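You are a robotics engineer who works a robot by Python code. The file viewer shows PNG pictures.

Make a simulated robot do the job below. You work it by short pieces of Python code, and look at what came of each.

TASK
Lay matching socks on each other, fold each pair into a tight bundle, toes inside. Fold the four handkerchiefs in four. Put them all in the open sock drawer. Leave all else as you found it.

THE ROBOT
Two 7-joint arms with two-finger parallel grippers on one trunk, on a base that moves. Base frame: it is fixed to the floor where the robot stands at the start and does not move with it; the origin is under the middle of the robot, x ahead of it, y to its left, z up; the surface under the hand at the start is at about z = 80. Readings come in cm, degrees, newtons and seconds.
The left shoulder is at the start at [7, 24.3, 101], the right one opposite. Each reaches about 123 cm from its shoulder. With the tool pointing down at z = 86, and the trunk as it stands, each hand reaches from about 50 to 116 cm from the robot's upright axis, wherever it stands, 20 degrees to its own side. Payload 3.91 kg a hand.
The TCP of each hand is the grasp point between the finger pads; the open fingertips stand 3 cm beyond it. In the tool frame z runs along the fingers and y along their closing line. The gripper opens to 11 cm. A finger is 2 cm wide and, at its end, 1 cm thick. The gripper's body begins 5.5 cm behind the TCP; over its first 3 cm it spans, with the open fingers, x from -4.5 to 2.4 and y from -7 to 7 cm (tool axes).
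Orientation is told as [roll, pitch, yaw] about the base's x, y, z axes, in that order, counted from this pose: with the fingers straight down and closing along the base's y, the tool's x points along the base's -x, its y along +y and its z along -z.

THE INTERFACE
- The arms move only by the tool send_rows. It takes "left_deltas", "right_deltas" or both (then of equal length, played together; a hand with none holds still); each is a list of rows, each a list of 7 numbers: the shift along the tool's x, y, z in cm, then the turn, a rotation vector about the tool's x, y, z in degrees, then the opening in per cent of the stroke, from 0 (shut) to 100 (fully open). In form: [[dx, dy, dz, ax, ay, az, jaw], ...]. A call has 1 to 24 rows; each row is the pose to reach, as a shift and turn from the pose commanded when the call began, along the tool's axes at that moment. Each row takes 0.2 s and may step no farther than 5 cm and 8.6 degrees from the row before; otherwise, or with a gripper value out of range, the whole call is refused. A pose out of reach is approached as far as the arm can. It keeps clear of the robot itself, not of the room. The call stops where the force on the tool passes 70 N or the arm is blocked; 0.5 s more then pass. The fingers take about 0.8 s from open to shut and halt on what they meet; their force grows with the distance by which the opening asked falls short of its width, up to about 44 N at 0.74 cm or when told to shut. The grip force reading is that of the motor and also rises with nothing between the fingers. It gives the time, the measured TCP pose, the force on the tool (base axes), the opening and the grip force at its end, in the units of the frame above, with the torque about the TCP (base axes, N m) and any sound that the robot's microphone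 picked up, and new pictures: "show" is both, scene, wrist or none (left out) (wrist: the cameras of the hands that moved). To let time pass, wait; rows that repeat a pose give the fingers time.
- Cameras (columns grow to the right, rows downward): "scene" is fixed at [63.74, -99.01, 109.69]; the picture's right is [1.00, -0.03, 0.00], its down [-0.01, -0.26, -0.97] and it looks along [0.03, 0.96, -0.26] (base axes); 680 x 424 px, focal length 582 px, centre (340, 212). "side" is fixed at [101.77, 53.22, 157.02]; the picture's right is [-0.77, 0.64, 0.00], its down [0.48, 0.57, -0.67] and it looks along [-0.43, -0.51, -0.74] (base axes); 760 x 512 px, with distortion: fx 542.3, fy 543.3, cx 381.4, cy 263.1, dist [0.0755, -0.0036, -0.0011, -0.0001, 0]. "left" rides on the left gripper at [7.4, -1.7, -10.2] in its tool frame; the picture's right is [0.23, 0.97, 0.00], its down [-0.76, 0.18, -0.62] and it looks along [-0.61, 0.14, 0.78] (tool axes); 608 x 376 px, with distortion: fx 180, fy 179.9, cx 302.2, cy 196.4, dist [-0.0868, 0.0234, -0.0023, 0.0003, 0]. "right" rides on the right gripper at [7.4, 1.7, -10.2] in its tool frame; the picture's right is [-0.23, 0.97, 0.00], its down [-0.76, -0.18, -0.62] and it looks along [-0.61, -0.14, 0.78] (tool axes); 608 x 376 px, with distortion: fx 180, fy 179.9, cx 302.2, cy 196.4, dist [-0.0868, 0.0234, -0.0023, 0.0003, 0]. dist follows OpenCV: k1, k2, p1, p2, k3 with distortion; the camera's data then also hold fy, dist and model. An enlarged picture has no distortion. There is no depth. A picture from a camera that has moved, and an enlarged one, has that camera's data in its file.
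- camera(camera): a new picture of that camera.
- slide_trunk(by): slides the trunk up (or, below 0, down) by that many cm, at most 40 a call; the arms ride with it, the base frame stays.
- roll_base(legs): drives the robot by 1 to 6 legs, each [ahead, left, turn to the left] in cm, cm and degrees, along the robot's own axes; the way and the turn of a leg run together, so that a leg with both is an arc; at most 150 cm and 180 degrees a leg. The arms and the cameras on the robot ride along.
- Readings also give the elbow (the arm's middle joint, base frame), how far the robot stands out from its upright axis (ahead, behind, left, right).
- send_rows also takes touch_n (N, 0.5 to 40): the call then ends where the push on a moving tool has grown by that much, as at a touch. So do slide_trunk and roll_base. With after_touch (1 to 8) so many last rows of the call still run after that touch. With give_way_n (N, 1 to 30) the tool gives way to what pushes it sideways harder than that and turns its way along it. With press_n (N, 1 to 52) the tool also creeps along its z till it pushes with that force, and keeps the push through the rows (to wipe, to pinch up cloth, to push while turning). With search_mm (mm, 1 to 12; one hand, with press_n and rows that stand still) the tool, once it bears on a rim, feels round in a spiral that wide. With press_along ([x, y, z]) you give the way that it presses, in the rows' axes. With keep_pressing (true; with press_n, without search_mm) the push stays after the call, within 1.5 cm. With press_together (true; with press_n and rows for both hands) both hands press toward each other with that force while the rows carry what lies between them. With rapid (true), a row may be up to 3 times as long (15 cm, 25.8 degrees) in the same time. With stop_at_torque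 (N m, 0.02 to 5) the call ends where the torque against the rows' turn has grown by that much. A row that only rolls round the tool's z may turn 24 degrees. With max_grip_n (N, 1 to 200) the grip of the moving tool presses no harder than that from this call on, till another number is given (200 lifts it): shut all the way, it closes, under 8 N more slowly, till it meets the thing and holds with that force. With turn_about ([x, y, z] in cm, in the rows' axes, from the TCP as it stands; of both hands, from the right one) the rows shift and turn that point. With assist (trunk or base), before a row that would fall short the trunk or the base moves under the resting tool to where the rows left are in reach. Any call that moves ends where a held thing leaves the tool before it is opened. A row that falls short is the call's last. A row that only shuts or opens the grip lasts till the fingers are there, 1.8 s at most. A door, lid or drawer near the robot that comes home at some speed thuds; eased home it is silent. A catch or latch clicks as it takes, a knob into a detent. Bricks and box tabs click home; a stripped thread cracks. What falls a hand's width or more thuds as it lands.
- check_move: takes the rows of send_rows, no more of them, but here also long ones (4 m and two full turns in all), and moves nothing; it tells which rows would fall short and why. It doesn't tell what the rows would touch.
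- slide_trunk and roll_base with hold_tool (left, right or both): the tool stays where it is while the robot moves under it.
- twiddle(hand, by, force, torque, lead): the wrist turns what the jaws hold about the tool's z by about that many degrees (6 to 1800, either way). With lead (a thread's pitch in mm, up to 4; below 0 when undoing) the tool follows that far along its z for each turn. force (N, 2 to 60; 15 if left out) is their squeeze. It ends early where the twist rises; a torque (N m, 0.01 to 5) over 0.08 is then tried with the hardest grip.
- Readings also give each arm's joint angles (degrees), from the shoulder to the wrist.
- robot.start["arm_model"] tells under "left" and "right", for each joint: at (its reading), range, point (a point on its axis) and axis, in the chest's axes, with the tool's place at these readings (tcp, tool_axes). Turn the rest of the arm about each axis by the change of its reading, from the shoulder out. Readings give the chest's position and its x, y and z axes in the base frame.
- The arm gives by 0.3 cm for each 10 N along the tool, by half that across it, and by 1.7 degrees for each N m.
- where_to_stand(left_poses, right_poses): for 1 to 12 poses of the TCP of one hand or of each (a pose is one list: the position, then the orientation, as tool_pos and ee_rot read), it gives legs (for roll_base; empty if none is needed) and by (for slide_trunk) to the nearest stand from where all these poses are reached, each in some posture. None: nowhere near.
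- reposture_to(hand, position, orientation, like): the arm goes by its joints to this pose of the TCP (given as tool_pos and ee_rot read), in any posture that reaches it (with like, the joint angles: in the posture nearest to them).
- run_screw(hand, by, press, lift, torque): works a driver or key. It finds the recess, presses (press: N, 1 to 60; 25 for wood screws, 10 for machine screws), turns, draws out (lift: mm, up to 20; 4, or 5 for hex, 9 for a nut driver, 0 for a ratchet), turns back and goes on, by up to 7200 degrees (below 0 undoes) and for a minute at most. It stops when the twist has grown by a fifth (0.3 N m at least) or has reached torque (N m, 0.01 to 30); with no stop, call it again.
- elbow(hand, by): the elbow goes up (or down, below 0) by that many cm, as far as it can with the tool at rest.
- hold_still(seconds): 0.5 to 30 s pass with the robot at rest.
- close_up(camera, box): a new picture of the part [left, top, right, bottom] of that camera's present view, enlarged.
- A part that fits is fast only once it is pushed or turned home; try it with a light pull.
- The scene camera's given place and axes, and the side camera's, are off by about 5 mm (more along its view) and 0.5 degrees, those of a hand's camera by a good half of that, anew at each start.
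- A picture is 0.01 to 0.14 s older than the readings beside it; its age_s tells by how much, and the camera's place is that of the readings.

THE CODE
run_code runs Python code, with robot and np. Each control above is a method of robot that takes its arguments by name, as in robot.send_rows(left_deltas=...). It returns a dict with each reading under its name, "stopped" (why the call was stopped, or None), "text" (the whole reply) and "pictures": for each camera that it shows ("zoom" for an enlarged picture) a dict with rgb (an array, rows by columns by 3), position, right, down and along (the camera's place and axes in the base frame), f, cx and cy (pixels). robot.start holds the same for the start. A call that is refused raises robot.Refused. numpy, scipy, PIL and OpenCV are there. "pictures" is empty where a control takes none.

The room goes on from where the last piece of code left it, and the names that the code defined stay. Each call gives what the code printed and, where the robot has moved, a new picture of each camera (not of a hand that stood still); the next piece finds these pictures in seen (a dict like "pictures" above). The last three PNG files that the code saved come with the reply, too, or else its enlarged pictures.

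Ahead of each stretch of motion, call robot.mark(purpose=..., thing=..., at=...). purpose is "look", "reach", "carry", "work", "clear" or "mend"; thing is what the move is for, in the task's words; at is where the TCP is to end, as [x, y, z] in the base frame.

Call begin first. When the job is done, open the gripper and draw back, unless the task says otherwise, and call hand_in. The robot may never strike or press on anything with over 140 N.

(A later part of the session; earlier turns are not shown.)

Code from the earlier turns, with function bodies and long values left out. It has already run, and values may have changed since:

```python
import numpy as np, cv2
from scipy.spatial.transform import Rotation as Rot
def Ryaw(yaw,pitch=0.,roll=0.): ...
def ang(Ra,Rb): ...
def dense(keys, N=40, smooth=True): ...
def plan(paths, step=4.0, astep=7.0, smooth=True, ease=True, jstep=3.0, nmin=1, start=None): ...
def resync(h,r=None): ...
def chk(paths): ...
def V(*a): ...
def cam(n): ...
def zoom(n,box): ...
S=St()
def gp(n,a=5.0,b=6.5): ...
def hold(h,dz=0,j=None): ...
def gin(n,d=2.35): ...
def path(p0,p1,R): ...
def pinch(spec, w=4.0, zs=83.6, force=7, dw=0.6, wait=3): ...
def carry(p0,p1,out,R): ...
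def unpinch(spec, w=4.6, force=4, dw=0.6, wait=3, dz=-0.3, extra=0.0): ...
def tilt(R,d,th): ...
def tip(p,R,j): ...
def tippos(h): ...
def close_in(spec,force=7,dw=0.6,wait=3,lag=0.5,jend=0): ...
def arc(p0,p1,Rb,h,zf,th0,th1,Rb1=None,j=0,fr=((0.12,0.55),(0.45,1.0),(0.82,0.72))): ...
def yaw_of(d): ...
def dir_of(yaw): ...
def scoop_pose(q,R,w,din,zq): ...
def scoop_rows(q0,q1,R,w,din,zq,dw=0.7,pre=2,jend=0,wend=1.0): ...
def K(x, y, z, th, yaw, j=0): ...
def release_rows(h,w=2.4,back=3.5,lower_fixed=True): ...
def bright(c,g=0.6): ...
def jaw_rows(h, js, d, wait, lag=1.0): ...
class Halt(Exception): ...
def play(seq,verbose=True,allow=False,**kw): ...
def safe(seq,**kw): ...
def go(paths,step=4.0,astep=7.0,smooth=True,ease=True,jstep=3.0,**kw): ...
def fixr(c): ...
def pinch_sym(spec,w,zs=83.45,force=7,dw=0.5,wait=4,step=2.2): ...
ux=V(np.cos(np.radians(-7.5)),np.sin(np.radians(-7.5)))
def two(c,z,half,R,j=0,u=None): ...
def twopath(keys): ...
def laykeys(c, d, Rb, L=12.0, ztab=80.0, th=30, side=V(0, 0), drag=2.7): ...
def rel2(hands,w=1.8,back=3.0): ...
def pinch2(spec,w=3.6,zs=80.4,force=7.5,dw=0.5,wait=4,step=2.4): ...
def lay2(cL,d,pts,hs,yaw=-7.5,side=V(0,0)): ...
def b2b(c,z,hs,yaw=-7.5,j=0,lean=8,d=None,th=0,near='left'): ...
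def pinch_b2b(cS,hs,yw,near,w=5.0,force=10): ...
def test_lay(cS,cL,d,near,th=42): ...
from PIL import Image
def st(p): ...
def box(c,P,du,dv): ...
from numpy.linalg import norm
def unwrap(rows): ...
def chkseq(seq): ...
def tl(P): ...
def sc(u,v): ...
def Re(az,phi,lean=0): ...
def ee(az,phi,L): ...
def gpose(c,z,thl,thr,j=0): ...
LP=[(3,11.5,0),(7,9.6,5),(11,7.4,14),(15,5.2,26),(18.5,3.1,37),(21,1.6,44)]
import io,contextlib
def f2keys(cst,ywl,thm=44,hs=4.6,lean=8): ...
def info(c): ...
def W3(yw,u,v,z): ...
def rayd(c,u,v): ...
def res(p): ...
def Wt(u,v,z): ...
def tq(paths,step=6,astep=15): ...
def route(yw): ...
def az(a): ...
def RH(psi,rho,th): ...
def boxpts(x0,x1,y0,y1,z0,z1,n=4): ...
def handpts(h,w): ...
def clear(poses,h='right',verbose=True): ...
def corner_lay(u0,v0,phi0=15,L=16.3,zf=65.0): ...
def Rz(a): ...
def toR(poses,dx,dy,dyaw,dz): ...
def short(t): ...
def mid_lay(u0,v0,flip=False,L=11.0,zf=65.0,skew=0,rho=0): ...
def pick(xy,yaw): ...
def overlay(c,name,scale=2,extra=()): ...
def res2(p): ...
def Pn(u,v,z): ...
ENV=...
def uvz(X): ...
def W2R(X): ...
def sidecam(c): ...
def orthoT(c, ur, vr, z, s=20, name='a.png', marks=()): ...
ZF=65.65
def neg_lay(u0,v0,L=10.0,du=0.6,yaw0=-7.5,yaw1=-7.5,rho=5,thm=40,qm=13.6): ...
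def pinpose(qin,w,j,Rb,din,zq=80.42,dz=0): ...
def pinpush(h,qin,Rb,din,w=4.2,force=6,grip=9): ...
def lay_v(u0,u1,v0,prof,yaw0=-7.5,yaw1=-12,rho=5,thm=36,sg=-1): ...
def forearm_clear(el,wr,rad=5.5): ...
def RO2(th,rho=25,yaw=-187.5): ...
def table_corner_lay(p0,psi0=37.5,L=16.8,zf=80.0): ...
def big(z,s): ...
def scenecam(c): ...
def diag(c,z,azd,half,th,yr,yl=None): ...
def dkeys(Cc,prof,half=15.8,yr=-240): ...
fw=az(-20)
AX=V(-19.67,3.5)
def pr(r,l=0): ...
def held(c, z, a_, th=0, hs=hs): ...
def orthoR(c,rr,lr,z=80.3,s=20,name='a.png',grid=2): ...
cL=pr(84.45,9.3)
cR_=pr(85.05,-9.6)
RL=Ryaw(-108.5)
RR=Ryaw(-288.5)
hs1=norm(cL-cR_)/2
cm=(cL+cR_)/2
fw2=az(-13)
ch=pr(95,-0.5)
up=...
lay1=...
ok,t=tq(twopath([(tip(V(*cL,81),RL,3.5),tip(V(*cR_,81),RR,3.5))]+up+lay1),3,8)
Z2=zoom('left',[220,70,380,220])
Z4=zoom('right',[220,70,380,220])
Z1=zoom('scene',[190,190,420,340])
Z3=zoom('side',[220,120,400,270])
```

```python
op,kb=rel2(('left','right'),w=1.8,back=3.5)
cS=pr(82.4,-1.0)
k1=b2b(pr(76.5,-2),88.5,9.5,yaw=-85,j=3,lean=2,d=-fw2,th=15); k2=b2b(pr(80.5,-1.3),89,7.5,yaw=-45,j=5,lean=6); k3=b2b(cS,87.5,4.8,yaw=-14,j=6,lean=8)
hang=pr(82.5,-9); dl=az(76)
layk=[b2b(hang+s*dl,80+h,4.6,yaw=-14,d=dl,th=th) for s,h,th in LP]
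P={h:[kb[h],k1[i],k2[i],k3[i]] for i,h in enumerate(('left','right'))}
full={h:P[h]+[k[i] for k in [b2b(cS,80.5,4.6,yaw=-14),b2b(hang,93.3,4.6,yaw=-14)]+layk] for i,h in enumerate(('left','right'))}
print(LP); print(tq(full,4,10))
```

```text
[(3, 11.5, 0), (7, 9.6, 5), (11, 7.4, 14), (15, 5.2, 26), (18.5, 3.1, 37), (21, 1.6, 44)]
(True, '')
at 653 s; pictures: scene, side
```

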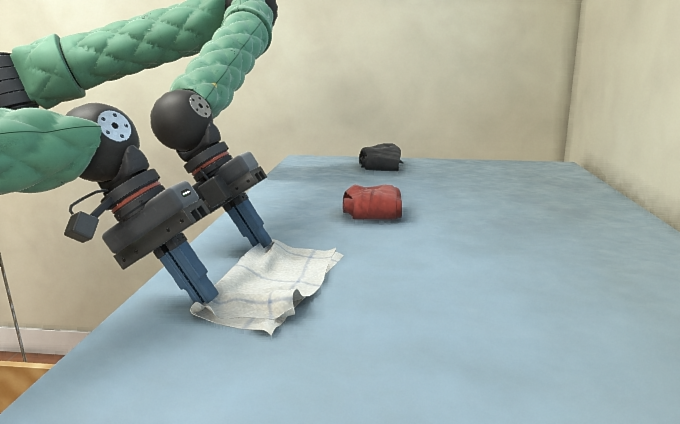

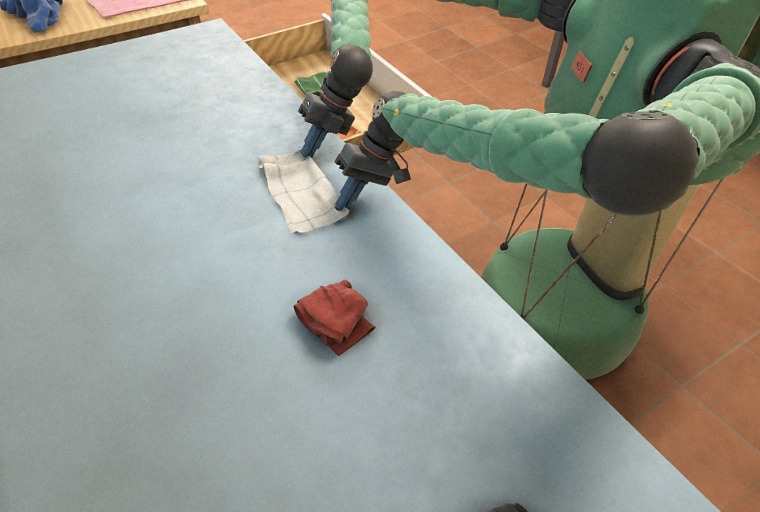

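```python
robot.mark(purpose="clear",thing="white handkerchief",at=list(np.round(kb['right'][0],1)))
play(op,verbose=False)
robot.mark(purpose="reach",thing="white handkerchief's middle, for the second fold",at=list(np.round(k3[1][0],1)))
r=go(P,step=2.6,astep=7)
print(r['left_elbow'],r['right_elbow'],S.q)
cl=zoom('left',[130,50,480,240]); cr=fixr(zoom('right',[130,50,480,240]))
orthoR(cl,(70,94),(-18,18),z=80.5,s=28,name='a.png'); orthoR(cr,(70,94),(-18,18),z=80.5,s=28,name='b.png')
Z1=zoom('scene',[170,190,400,345]); Image.fromarray(big(Z1,1.8)).save('c.png')
```

```text
t=658.0 stop=None
  L p=[52.39, -24.3, 90.36] rot=[-0.2, -8.0, -13.9] F=[0.0, -0.5, -0.3] w=5.87 g=0.0
  R p=[62.42, -26.81, 90.4] rot=[0.0, -7.7, 165.8] F=[0.1, 0.1, -0.2] w=5.87 g=0.0
  left joints allow a turn about the tool's z of: [250.0, -110.0] | right joints allow a turn about the tool's z of: [120.0, -220.0]
[45.5, 25.5, 121.2] [22.1, -54.49, 105.8] {'left': [114.8, 23.3, -111.4, 101.2, 102.0, -73.4, 78.8], 'right': [95.1, 21.7, -87.7, 78.6, -80.6, 99.3, 52.7]}
at 658 s; pictures: scene, right, left, side, a.png, b.png, c.png
```

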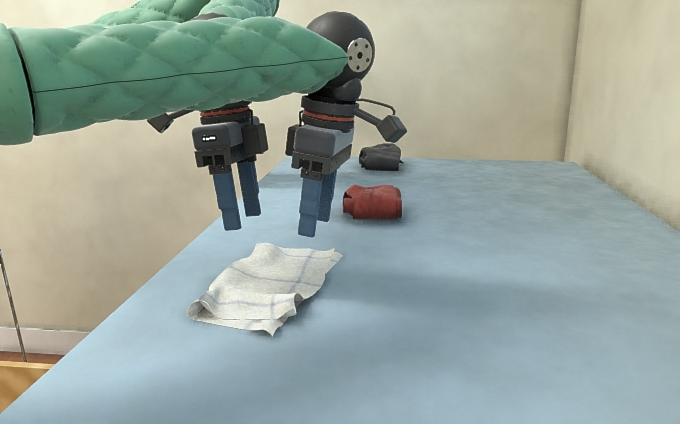

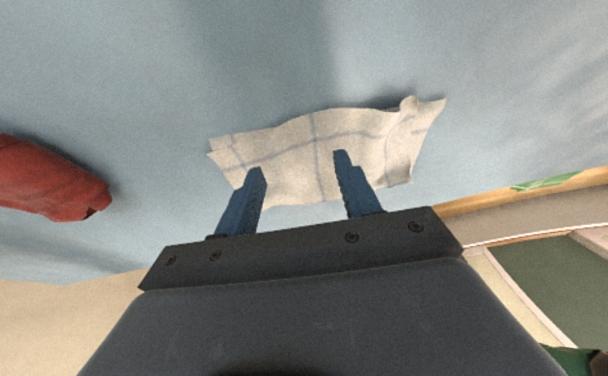

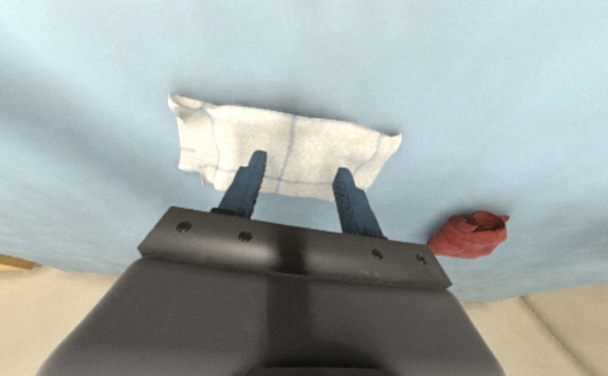

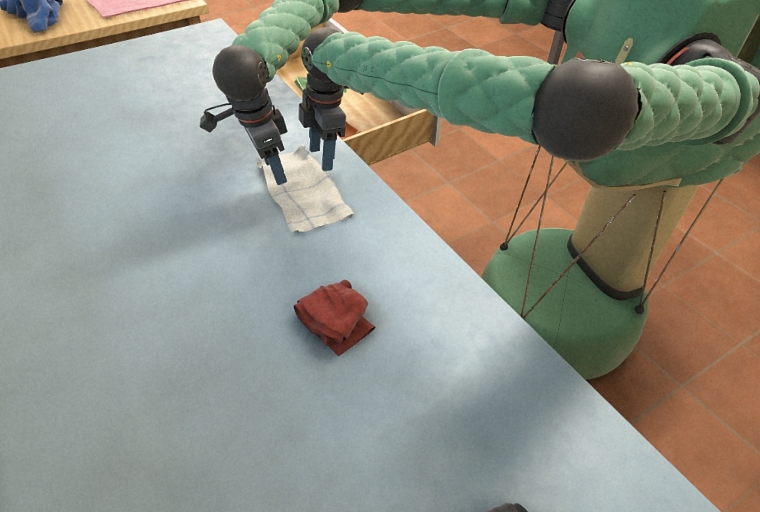

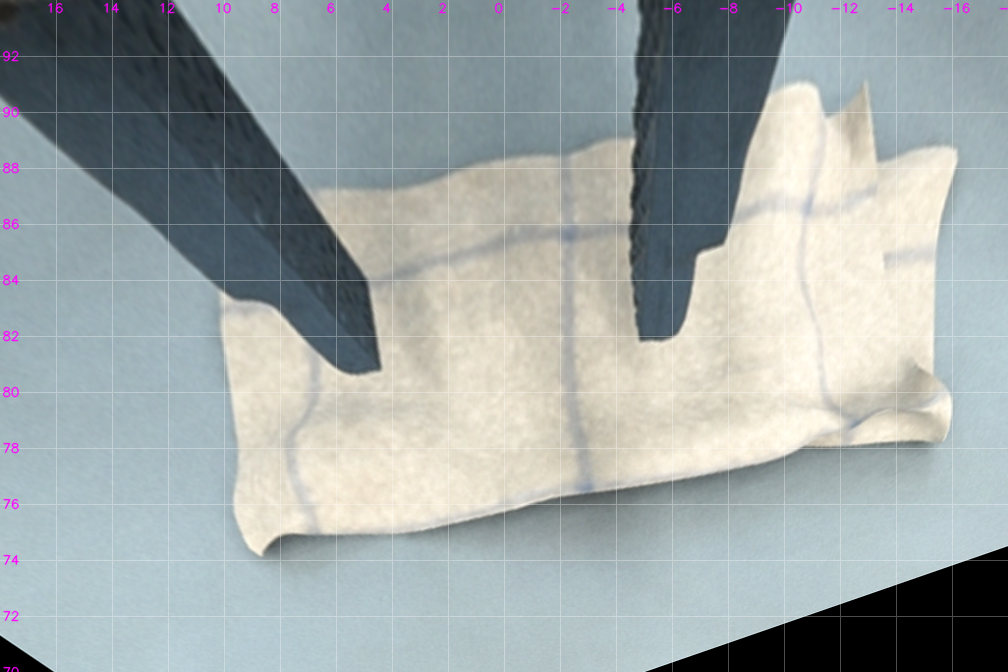

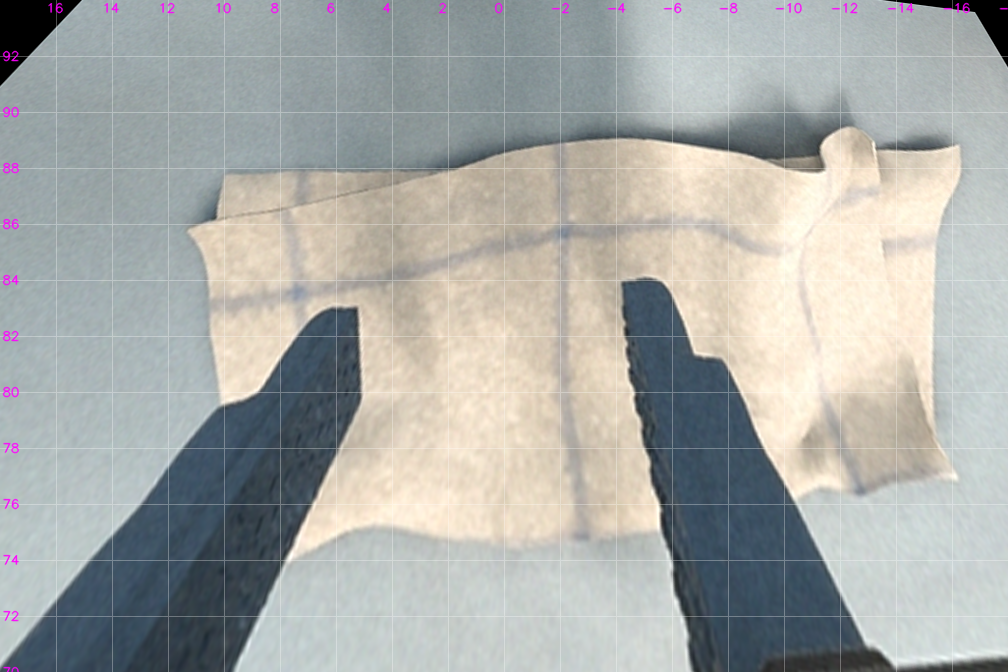

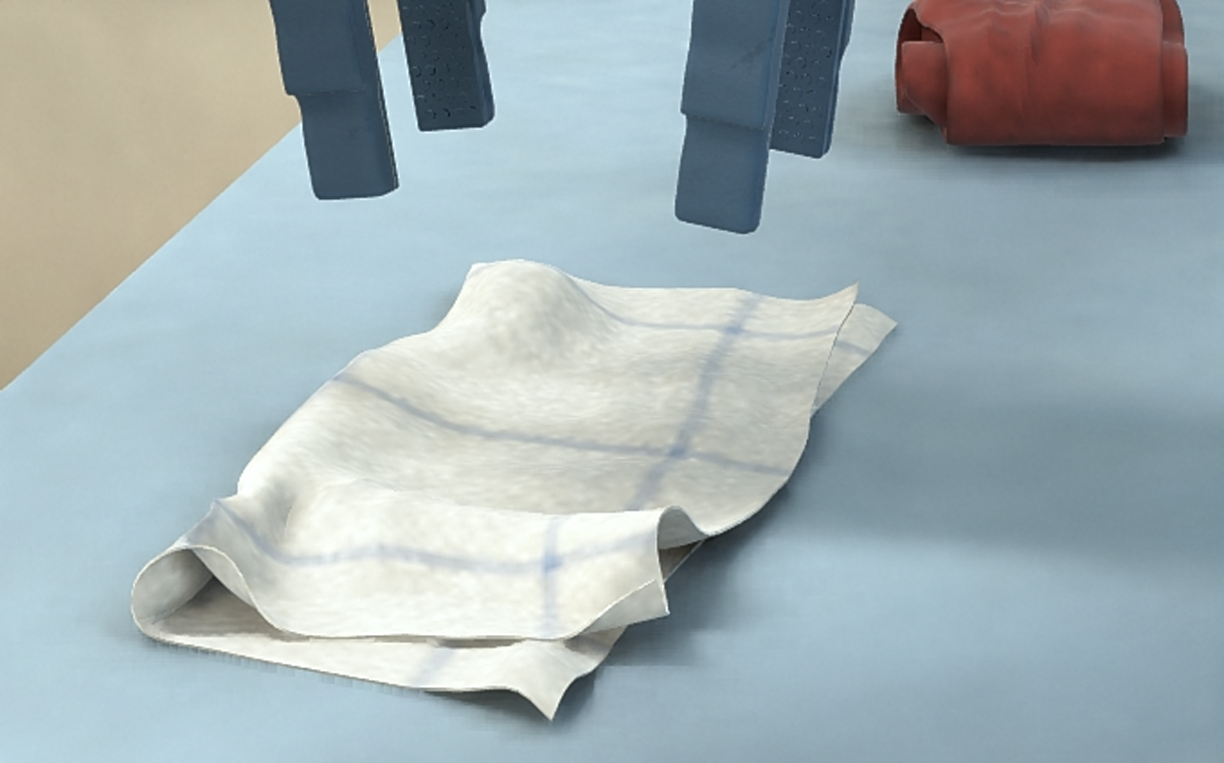

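```python
def b2(c,z,hs,yaw,j=0,ln=12,lfar=4,d=None,th=0):
    u=az(yaw); Rn=tilt(Ryaw(yaw),u,ln); Rf=tilt(Ryaw(yaw-180),-u,lfar)
    if th: Rn=tilt(Rn,-d,th); Rf=tilt(Rf,-d,th)
    return tip(V(*(c-hs*u),z),Rn,j),tip(V(*(c+hs*u),z),Rf,j)
cS=pr(81.95,-2.85); yw=-17
hang=pr(82.5,-8); dl=az(yw+90)
layk=[b2(hang+s*dl,80+h,4.5,yw,d=dl,th=th) for s,h,th in LP]
ok,t=tq(twopath([b2(cS,80.5,4.5,yw),b2(cS,88,4.5,yw),b2(hang,93.3,4.5,yw)]+layk),3,8); print(ok,t)
if ok:
    robot.mark(purpose="reach",thing="white handkerchief's middle, for the second fold",at=list(np.round(b2(cS,80.5,4.5,yw)[1][0],1)))
    go(twopath([b2(cS,82.6,4.5,yw,j=6),b2(cS,80.5,4.5,yw,j=6)]),step=2.2,verbose=False)
    js=list(np.arange(6-0.53,1.19,-0.53))+[0,0]
    r=play({h:jaw_rows(h,js,V(0,0),5) for h in ('left','right')},press_n=10)
    Z2=zoom('left',[220,100,390,210]); Z4=zoom('right',[220,100,390,210]); Image.fromarray(big({'rgb':np.vstack([Z2['rgb'],Z4['rgb']])},1.6)).save('b.png')
```

```text
True 
t=667.9 stop=None
  L p=[51.58, -25.71, 83.25] rot=[-0.1, -12.2, -16.8] F=[0.5, 1.2, 9.9] w=0.33 g=7.8
  R p=[60.86, -28.48, 83.22] rot=[-0.1, -3.7, 163.0] F=[-0.6, 0.4, 10.0] w=0.33 g=6.1
  left joints allow a turn about the tool's z of: [180.0, -90.0] | right joints allow a turn about the tool's z of: [110.0, -220.0]
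at 668 s; pictures: scene, right, left, side, b.png
```

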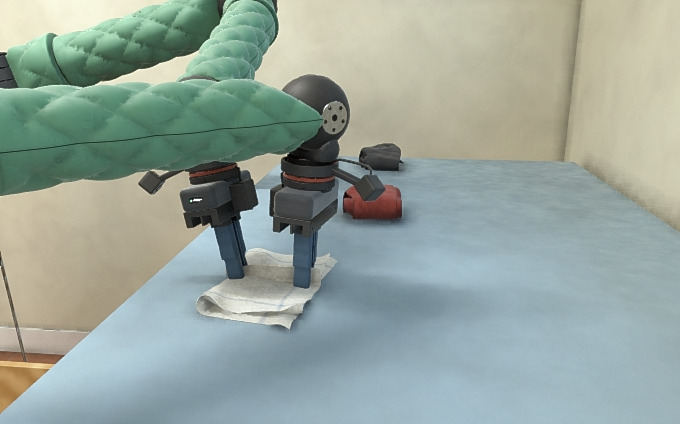

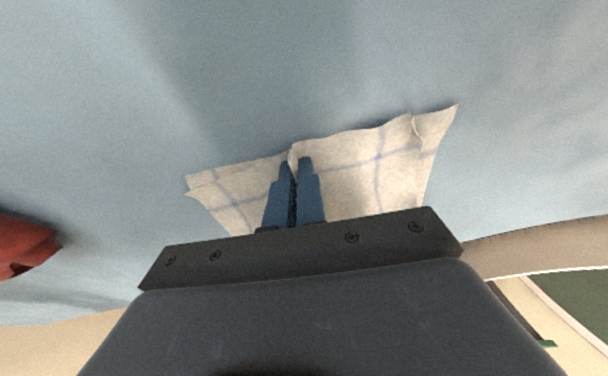

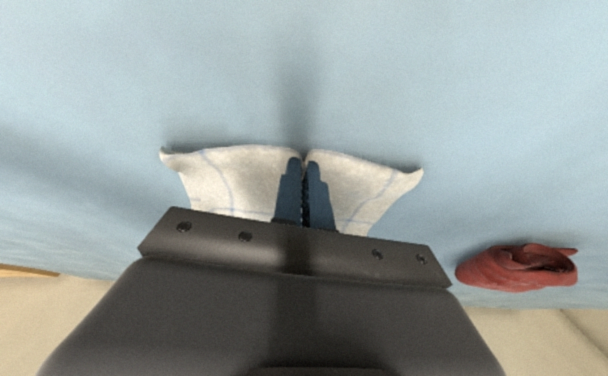

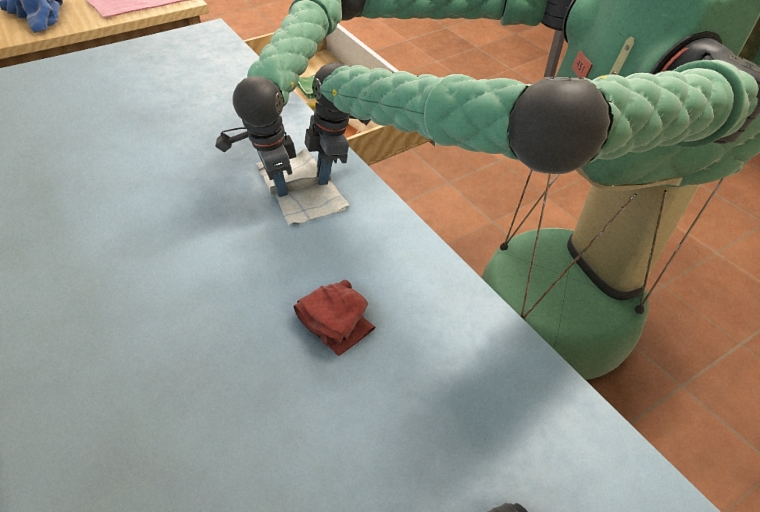

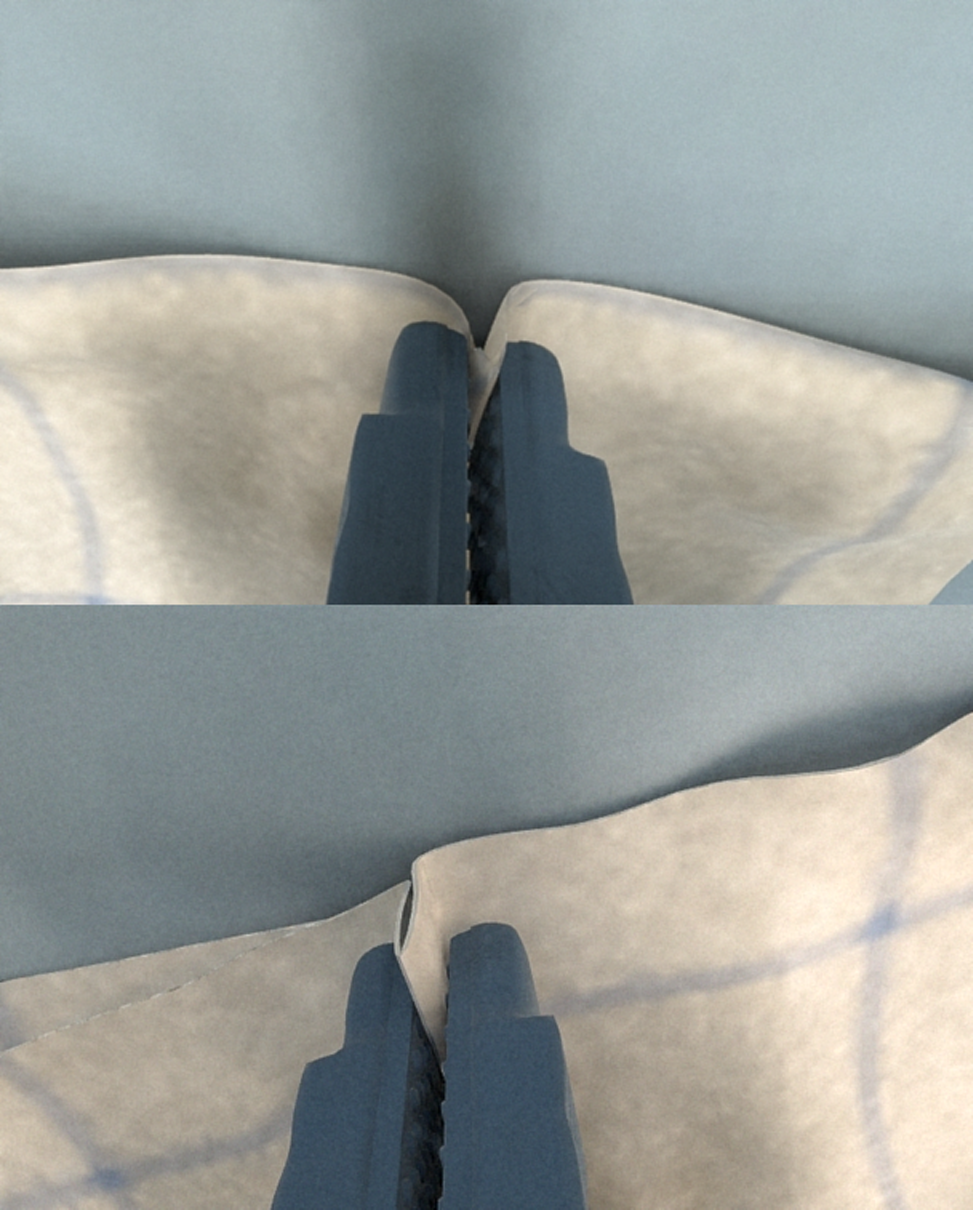

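```python
robot.mark(purpose="work",thing="white handkerchief: second fold",at=list(np.round(layk[-1][1][0],1)))
go(twopath([b2(cS,83,4.5,yw),b2(cS+(hang-cS)*0.15,88.5,4.5,yw),b2(cS+(hang-cS)*0.6,92.8,4.5,yw),b2(hang,93.3,4.5,yw)]),step=1.9)
Z1=zoom('scene',[190,170,360,320]); Image.fromarray(big(Z1,1.8)).save('a.png')
Z2=zoom('left',[220,70,390,200]); Z4=zoom('right',[220,70,390,200]); Image.fromarray(big({'rgb':np.vstack([Z2['rgb'],Z4['rgb']])},1.6)).save('b.png')
Z3=zoom('side',[230,110,350,220]); Image.fromarray(big(Z3,1.4)).save('c.png')
```

```text
t=670.4 stop=None
  L p=[50.34, -30.8, 96.01] rot=[-0.1, -12.0, -17.3] F=[0.0, -0.9, -0.1] w=0.31 g=7.7
  R p=[59.5, -33.66, 96.04] rot=[-0.1, -3.9, 163.0] F=[0.2, 0.4, 0.0] w=0.33 g=5.3
  left joints allow a turn about the tool's z of: [180.0, -100.0] | right joints allow a turn about the tool's z of: [120.0, -220.0]
at 672 s; pictures: scene, right, left, side, a.png, b.png, c.png
```

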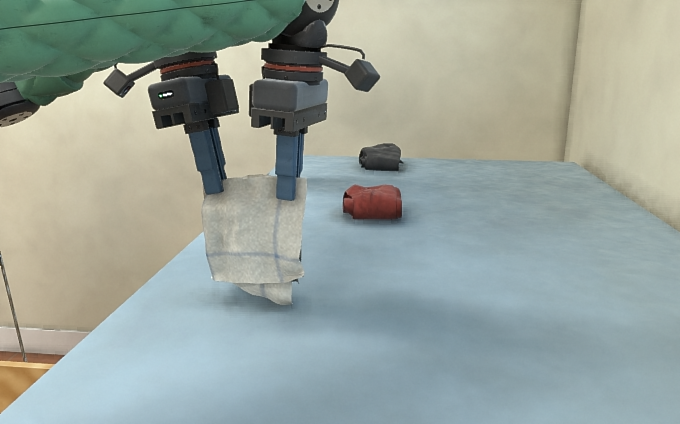

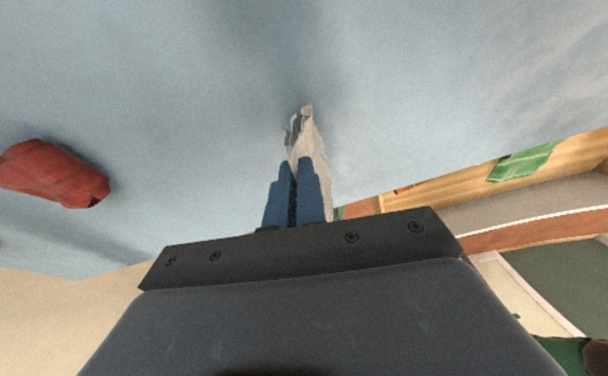

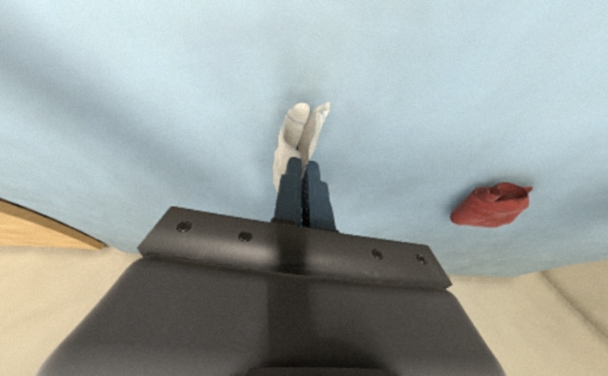

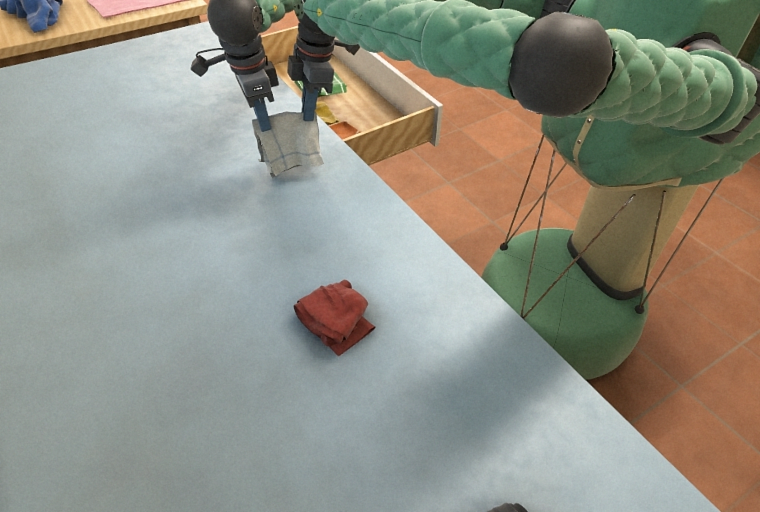

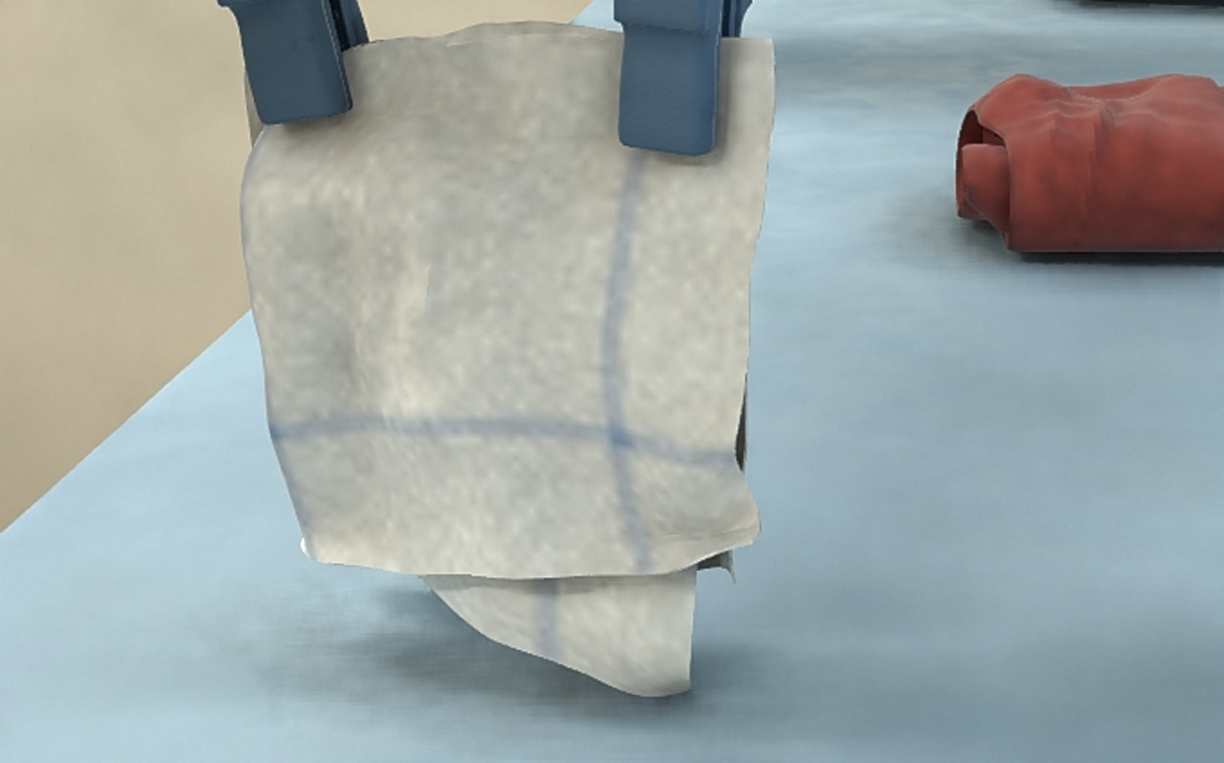

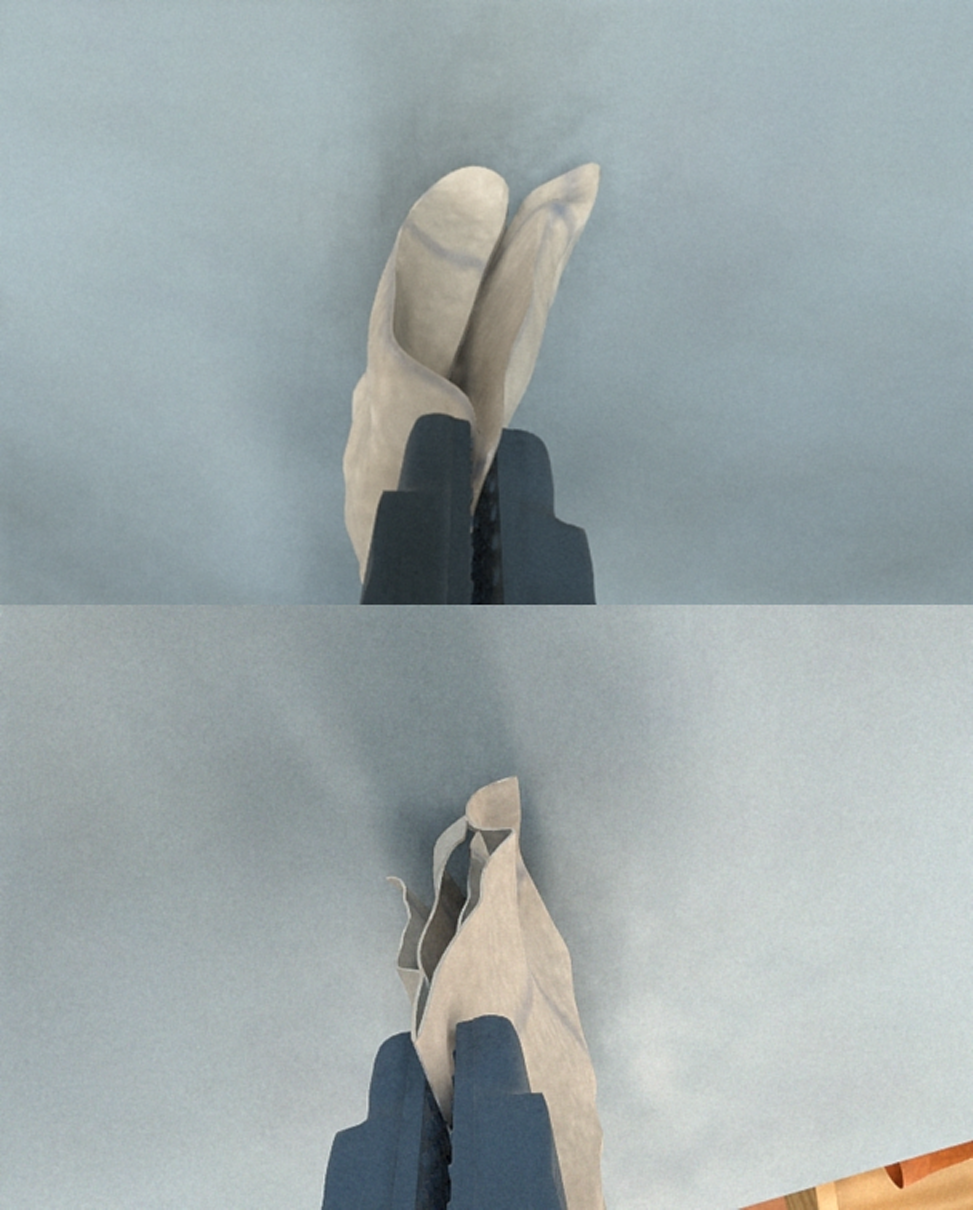

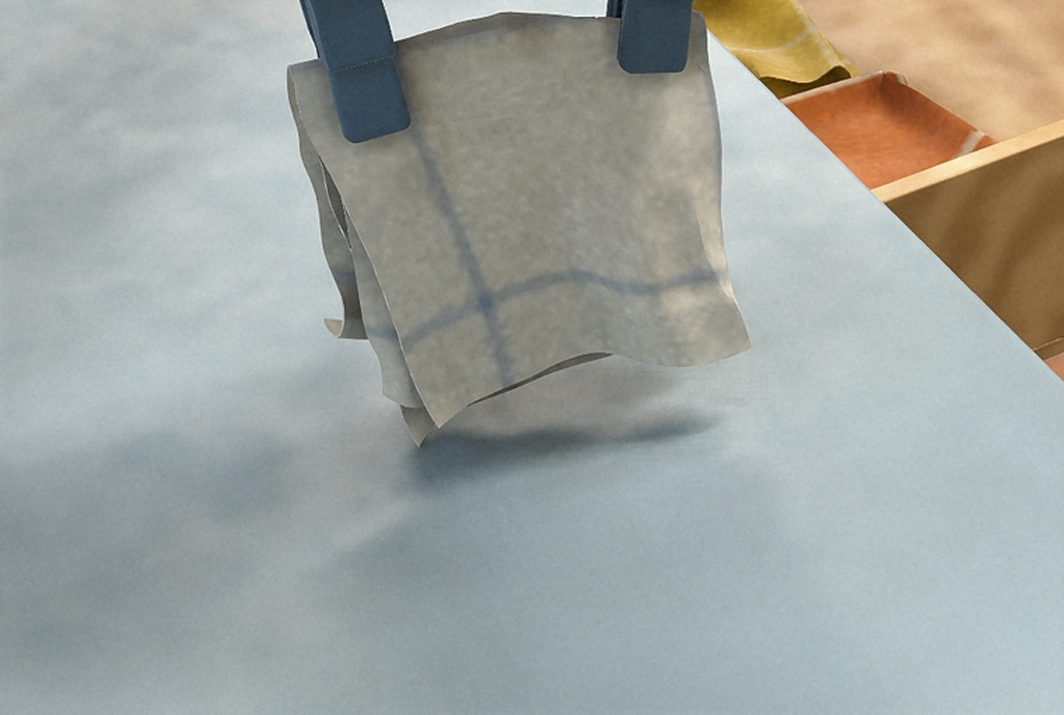

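```python
print(ENV)
r0=robot.camera(camera='scene'); print({k:v for k,v in r0.items() if k not in ('pictures','text')}); print(r0['text'][:1500])
```

```text
{'table': ((43.7, 125), (-104, 70), (77.5, 80)), 'front': ((10.7, 12.55), (-98.7, -33.3), (62, 76.3)), 'near': ((11, 80), (-35.8, -34.8), (63, 75.3)), 'far': ((11, 80), (-97.1, -96.15), (63, 75.3)), 'floor': ((11, 80), (-97, -35), (63, 65.65))}
{'stopped': None, 'taken': ''}
taken
at 672 s; pictures: none, as the robot has not moved
```

```python
def dkey(u,v,h,th,yaw=-97.5,j=0,ln=8,lfar=8):
    return b2(Wt(u,v,0)[:2],ZF+h,4.5,yaw,j=j,ln=ln,lfar=lfar,d=ux,th=th)
v0=-61
dl_prof=[(16,22,0),(15.2,14.2,0),(16.2,11.8,0),(19,9.6,5),(22.2,6.9,13),(25.4,4.0,22),(28,1.7,28)]
dk=[dkey(u,v0,h,th) for u,h,th in dl_prof]
for i,h in enumerate(('left','right')): clear([k[i] for k in dk],h)
def rotp(k,dl_,c=AX):
    M=Rot.from_euler('z',dl_,degrees=True).as_matrix(); c3=V(*c,0)
    return (M@(k[0]-c3)+c3,M@k[1],k[2])
for D_ in (0,15,25,35,45):
    ks=[tuple(rotp(k,D_) for k in kk) for kk in [dkey(18,v0+3,29,0,yaw=-92)]+dk]
    mid=b2((hang+(ks[0][0][0]+ks[0][1][0])[:2]/2)/2,95,4.5,(yw-92+D_)/2,ln=9,lfar=7)
    b_=io.StringIO()
    with contextlib.redirect_stdout(b_): ok=chkseq(plan(twopath([mid]+ks),4,10))
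    print(D_,ok,b_.getvalue()[:500])
```

```text
{'table': (2.6, 'ball', 6), 'front': (4.4, 'fing', 2), 'near': (9.4, 'cam', 6), 'far': (36.4, 'body', 6), 'floor': (3.4, 'fing', 6)}
{'table': (2.6, 'ball', 6), 'front': (4.4, 'fing', 2), 'near': (26.4, 'body', 5), 'far': (19.2, 'cam', 6), 'floor': (3.4, 'fing', 6)}
0 True 
15 True 
25 True 
35 True 
45 True
at 672 s; pictures: scene, side
```

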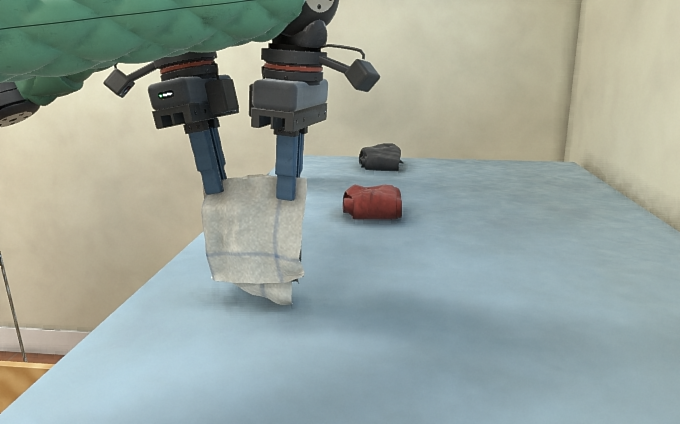

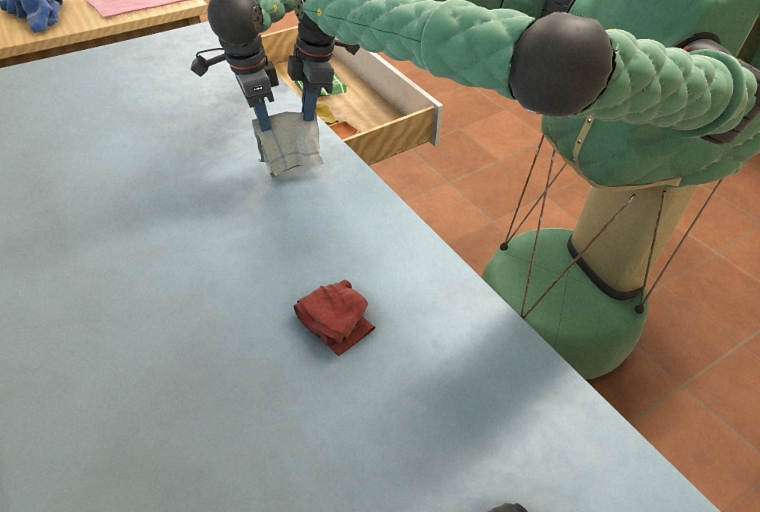

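```python
c_end=Wt(16.5,v0,0)[:2]
ks=[b2(hang+(c_end-hang)*0.3+V(2,-1),95.5,4.5,yw-22,ln=10,lfar=6),b2(hang+(c_end-hang)*0.68+V(2,-1.5),95.5,4.5,yw-55,ln=9,lfar=7),dkey(17.3,v0,26.5,0,yaw=-94),dkey(16.5,v0,21,0)]
robot.mark(purpose="carry",thing="folded white handkerchief into the drawer",at=list(np.round(dkey(28,v0,1.7,24)[1][0],1)))
r=go(twopath(ks),step=2.6,astep=5)
print(r['left_elbow'],r['right_elbow'],S.q)
for h in ('left','right'): print(h,forearm_clear(V(*r[h+'_elbow']),tippos(h)-22*S.R[h][:,2]))
cl=cam('left'); cr=fixr(cam('right'))
orthoT(cl,(6,48),(-80,-32),ZF,s=18,name='a.png'); orthoT(cr,(6,48),(-90,-42),ZF,s=18,name='b.png')
Z3=zoom('side',[280,20,460,160]); Image.fromarray(big(Z3,1.5)).save('c.png')
```

```text
t=680.1 stop=None
  L p=[9.0, -57.72, 89.71] rot=[-0.4, -8.1, -97.3] F=[-0.6, -1.6, 0.0] w=0.31 g=7.4
  R p=[7.6, -67.43, 89.48] rot=[0.0, -8.1, 82.5] F=[0.7, 1.1, 0.1] w=0.33 g=5.9
  left joints allow a turn about the tool's z of: [200.0, -130.0] | right joints allow a turn about the tool's z of: [60.0, -270.0]
[33.6, -11.1, 116.5] [-42.4, -71.6, 100.6] {'left': [108.1, -18.1, -94.8, 88.6, 103.8, -72.6, 27.3], 'right': [99.2, 98.0, -88.6, 124.1, -77.8, 97.2, 105.7]}
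left {'table': (37.0, [28.5, -22.7, 113.7]), 'front': (32.5, [16.6, -53.4, 108.5]), 'near': (35.7, [21.0, -42.1, 110.4]), 'far': (54.1, [16.6, -53.4, 108.5]), 'floor': (42.8, [16.6, -53.4, 108.5])}
right {'table': (39.4, [16.3, -68.5, 108.3]), 'front': (30.7, [6.2, -70.2, 106.7]), 'near': (46.5, [14.6, -68.8, 108.0]), 'far': (40.8, [1.1, -71.0, 105.9]), 'floor': (41.3, [4.5, -70.5, 106.4])}
at 681 s; pictures: scene, right, left, side, a.png, b.png, c.png
```

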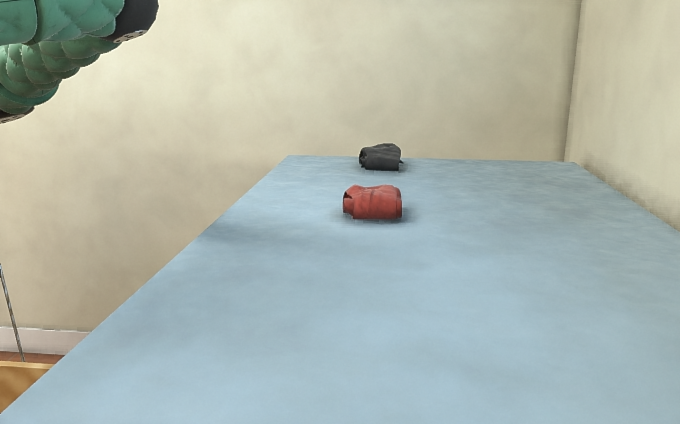

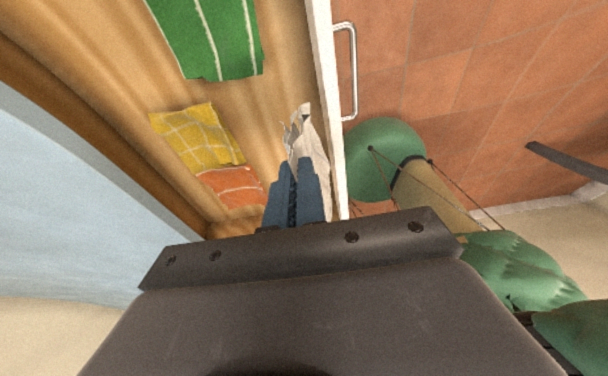

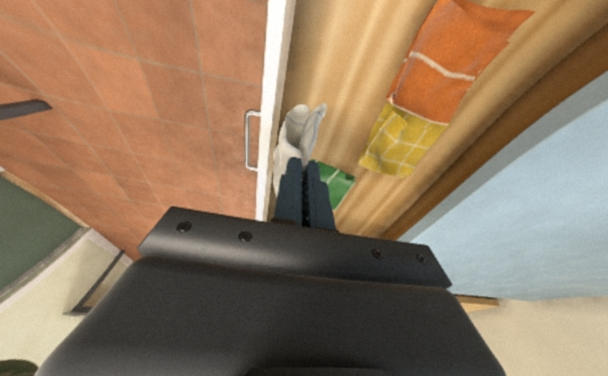

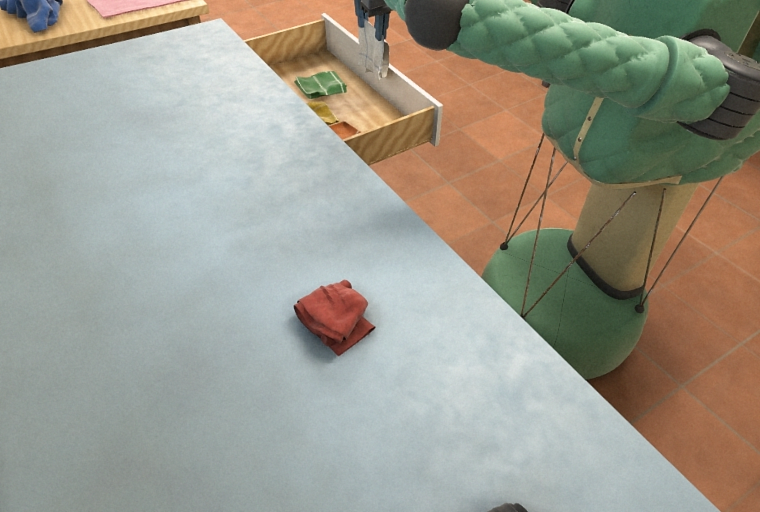

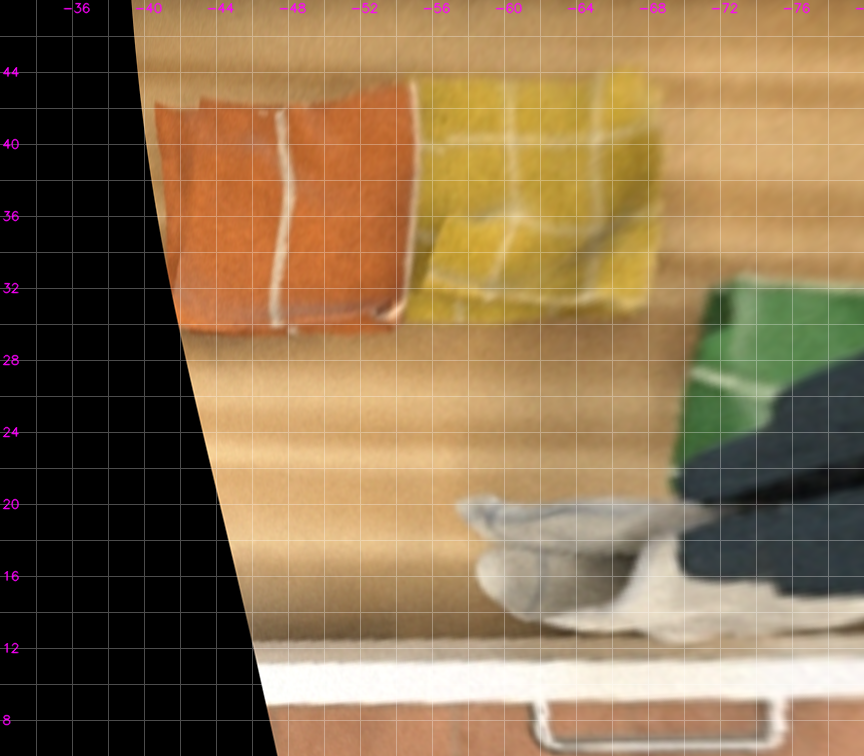

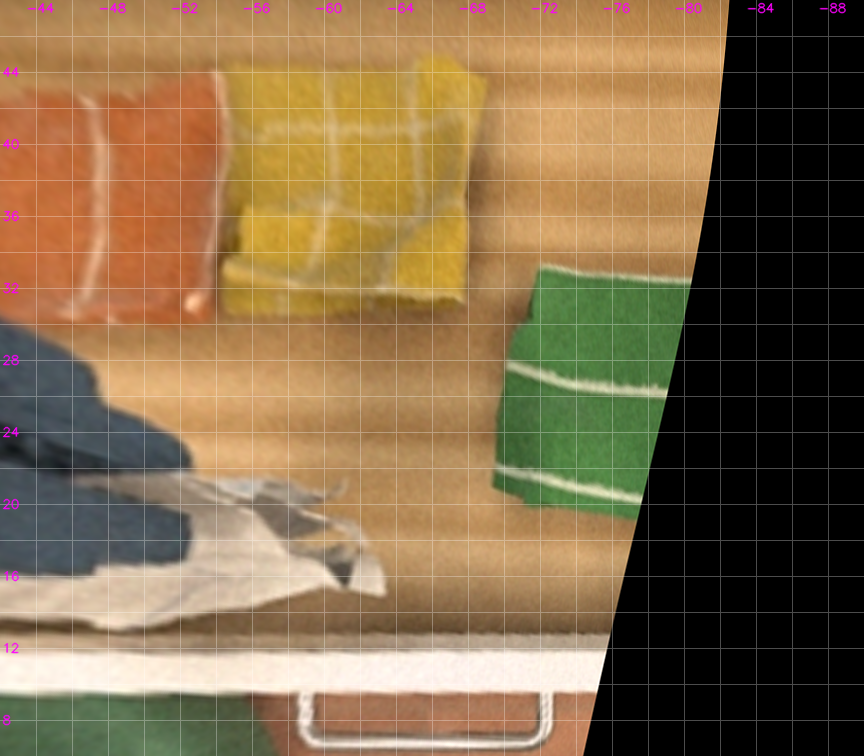

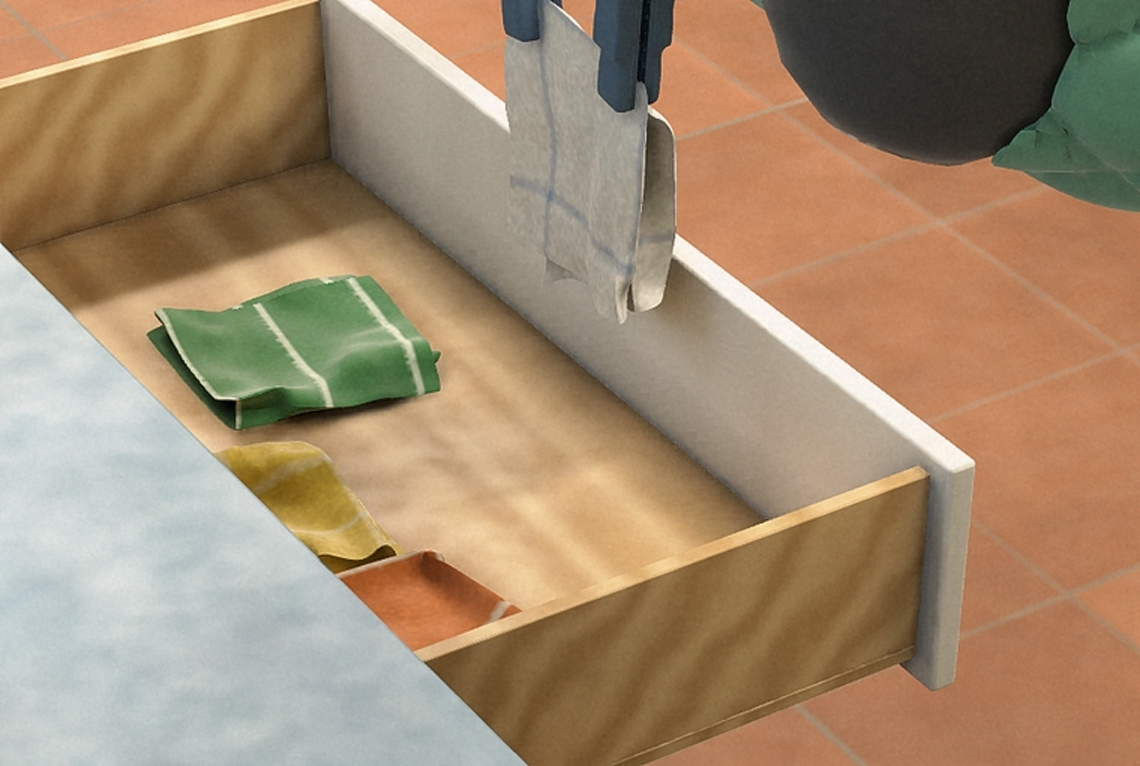

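```python
prof=[(15.5,14.5,0),(15.4,11.7,0),(17.9,9.9,4),(21.6,7.3,11),(25.7,4.4,18),(29.3,1.9,22)]
dk=[dkey(u,v0,h,th) for u,h,th in prof]
for i,h in enumerate(('left','right')): clear([k[i] for k in dk],h)
seq=plan(twopath(dk),1.8,5); n=len(seq['left']); print(n)
assert chkseq(seq)
r=play(seq,touch_n=None) if False else play(seq)
print(r['left_elbow'],r['right_elbow'],S.q)
for h in ('left','right'): print(h,forearm_clear(V(*r[h+'_elbow']),tippos(h)-22*S.R[h][:,2]))
Z2=zoom('left',[150,70,420,230]); Z4=zoom('right',[190,70,460,230]); Image.fromarray(big({'rgb':np.vstack([Z2['rgb'],Z4['rgb']])},1.6)).save('b.png')
Z3=zoom('side',[280,30,440,160]); Image.fromarray(big(Z3,1.5)).save('c.png')
```

```text
{'table': (2.5, 'body', 5), 'front': (4.0, 'fing', 1), 'near': (9.5, 'cam', 5), 'far': (36.4, 'body', 5), 'floor': (3.9, 'fing', 5)}
{'table': (2.5, 'body', 5), 'front': (4.0, 'fing', 1), 'near': (26.4, 'body', 5), 'far': (19.3, 'cam', 5), 'floor': (3.9, 'fing', 5)}
17
t=684.7 stop=None
  L p=[22.62, -59.56, 70.26] rot=[-22.5, -7.3, -94.8] F=[-0.5, -1.3, 0.7] w=0.31 g=7.1
  R p=[21.4, -69.31, 70.13] rot=[22.2, -7.4, 79.5] F=[0.3, 0.4, -0.3] w=0.33 g=5.7
  left joints allow a turn about the tool's z of: [170.0, -180.0] | right joints allow a turn about the tool's z of: [60.0, -270.0]
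[38.3, -8.6, 97.1] [-21.2, -76.0, 99.8] {'left': [86.1, -13.7, -99.9, 71.2, 111.1, -70.1, 2.6], 'right': [87.7, 74.7, -100.9, 102.7, -80.3, 95.8, 107.4]}
left {'table': (9.9, [37.4, -53.5, 87.7]), 'front': (27.3, [37.4, -53.5, 87.7]), 'near': (15.5, [37.9, -38.0, 90.6]), 'far': (44.4, [37.4, -53.5, 87.7]), 'floor': (22.0, [37.4, -53.5, 87.7])}
right {'table': (9.9, [37.3, -68.6, 87.6]), 'front': (17.0, [17.3, -72.5, 92.6]), 'near': (35.0, [37.3, -68.6, 87.6]), 'far': (29.3, [13.9, -73.2, 93.5]), 'floor': (21.9, [37.3, -68.6, 87.6])}
at 685 s; pictures: scene, right, left, side, b.png, c.png
```

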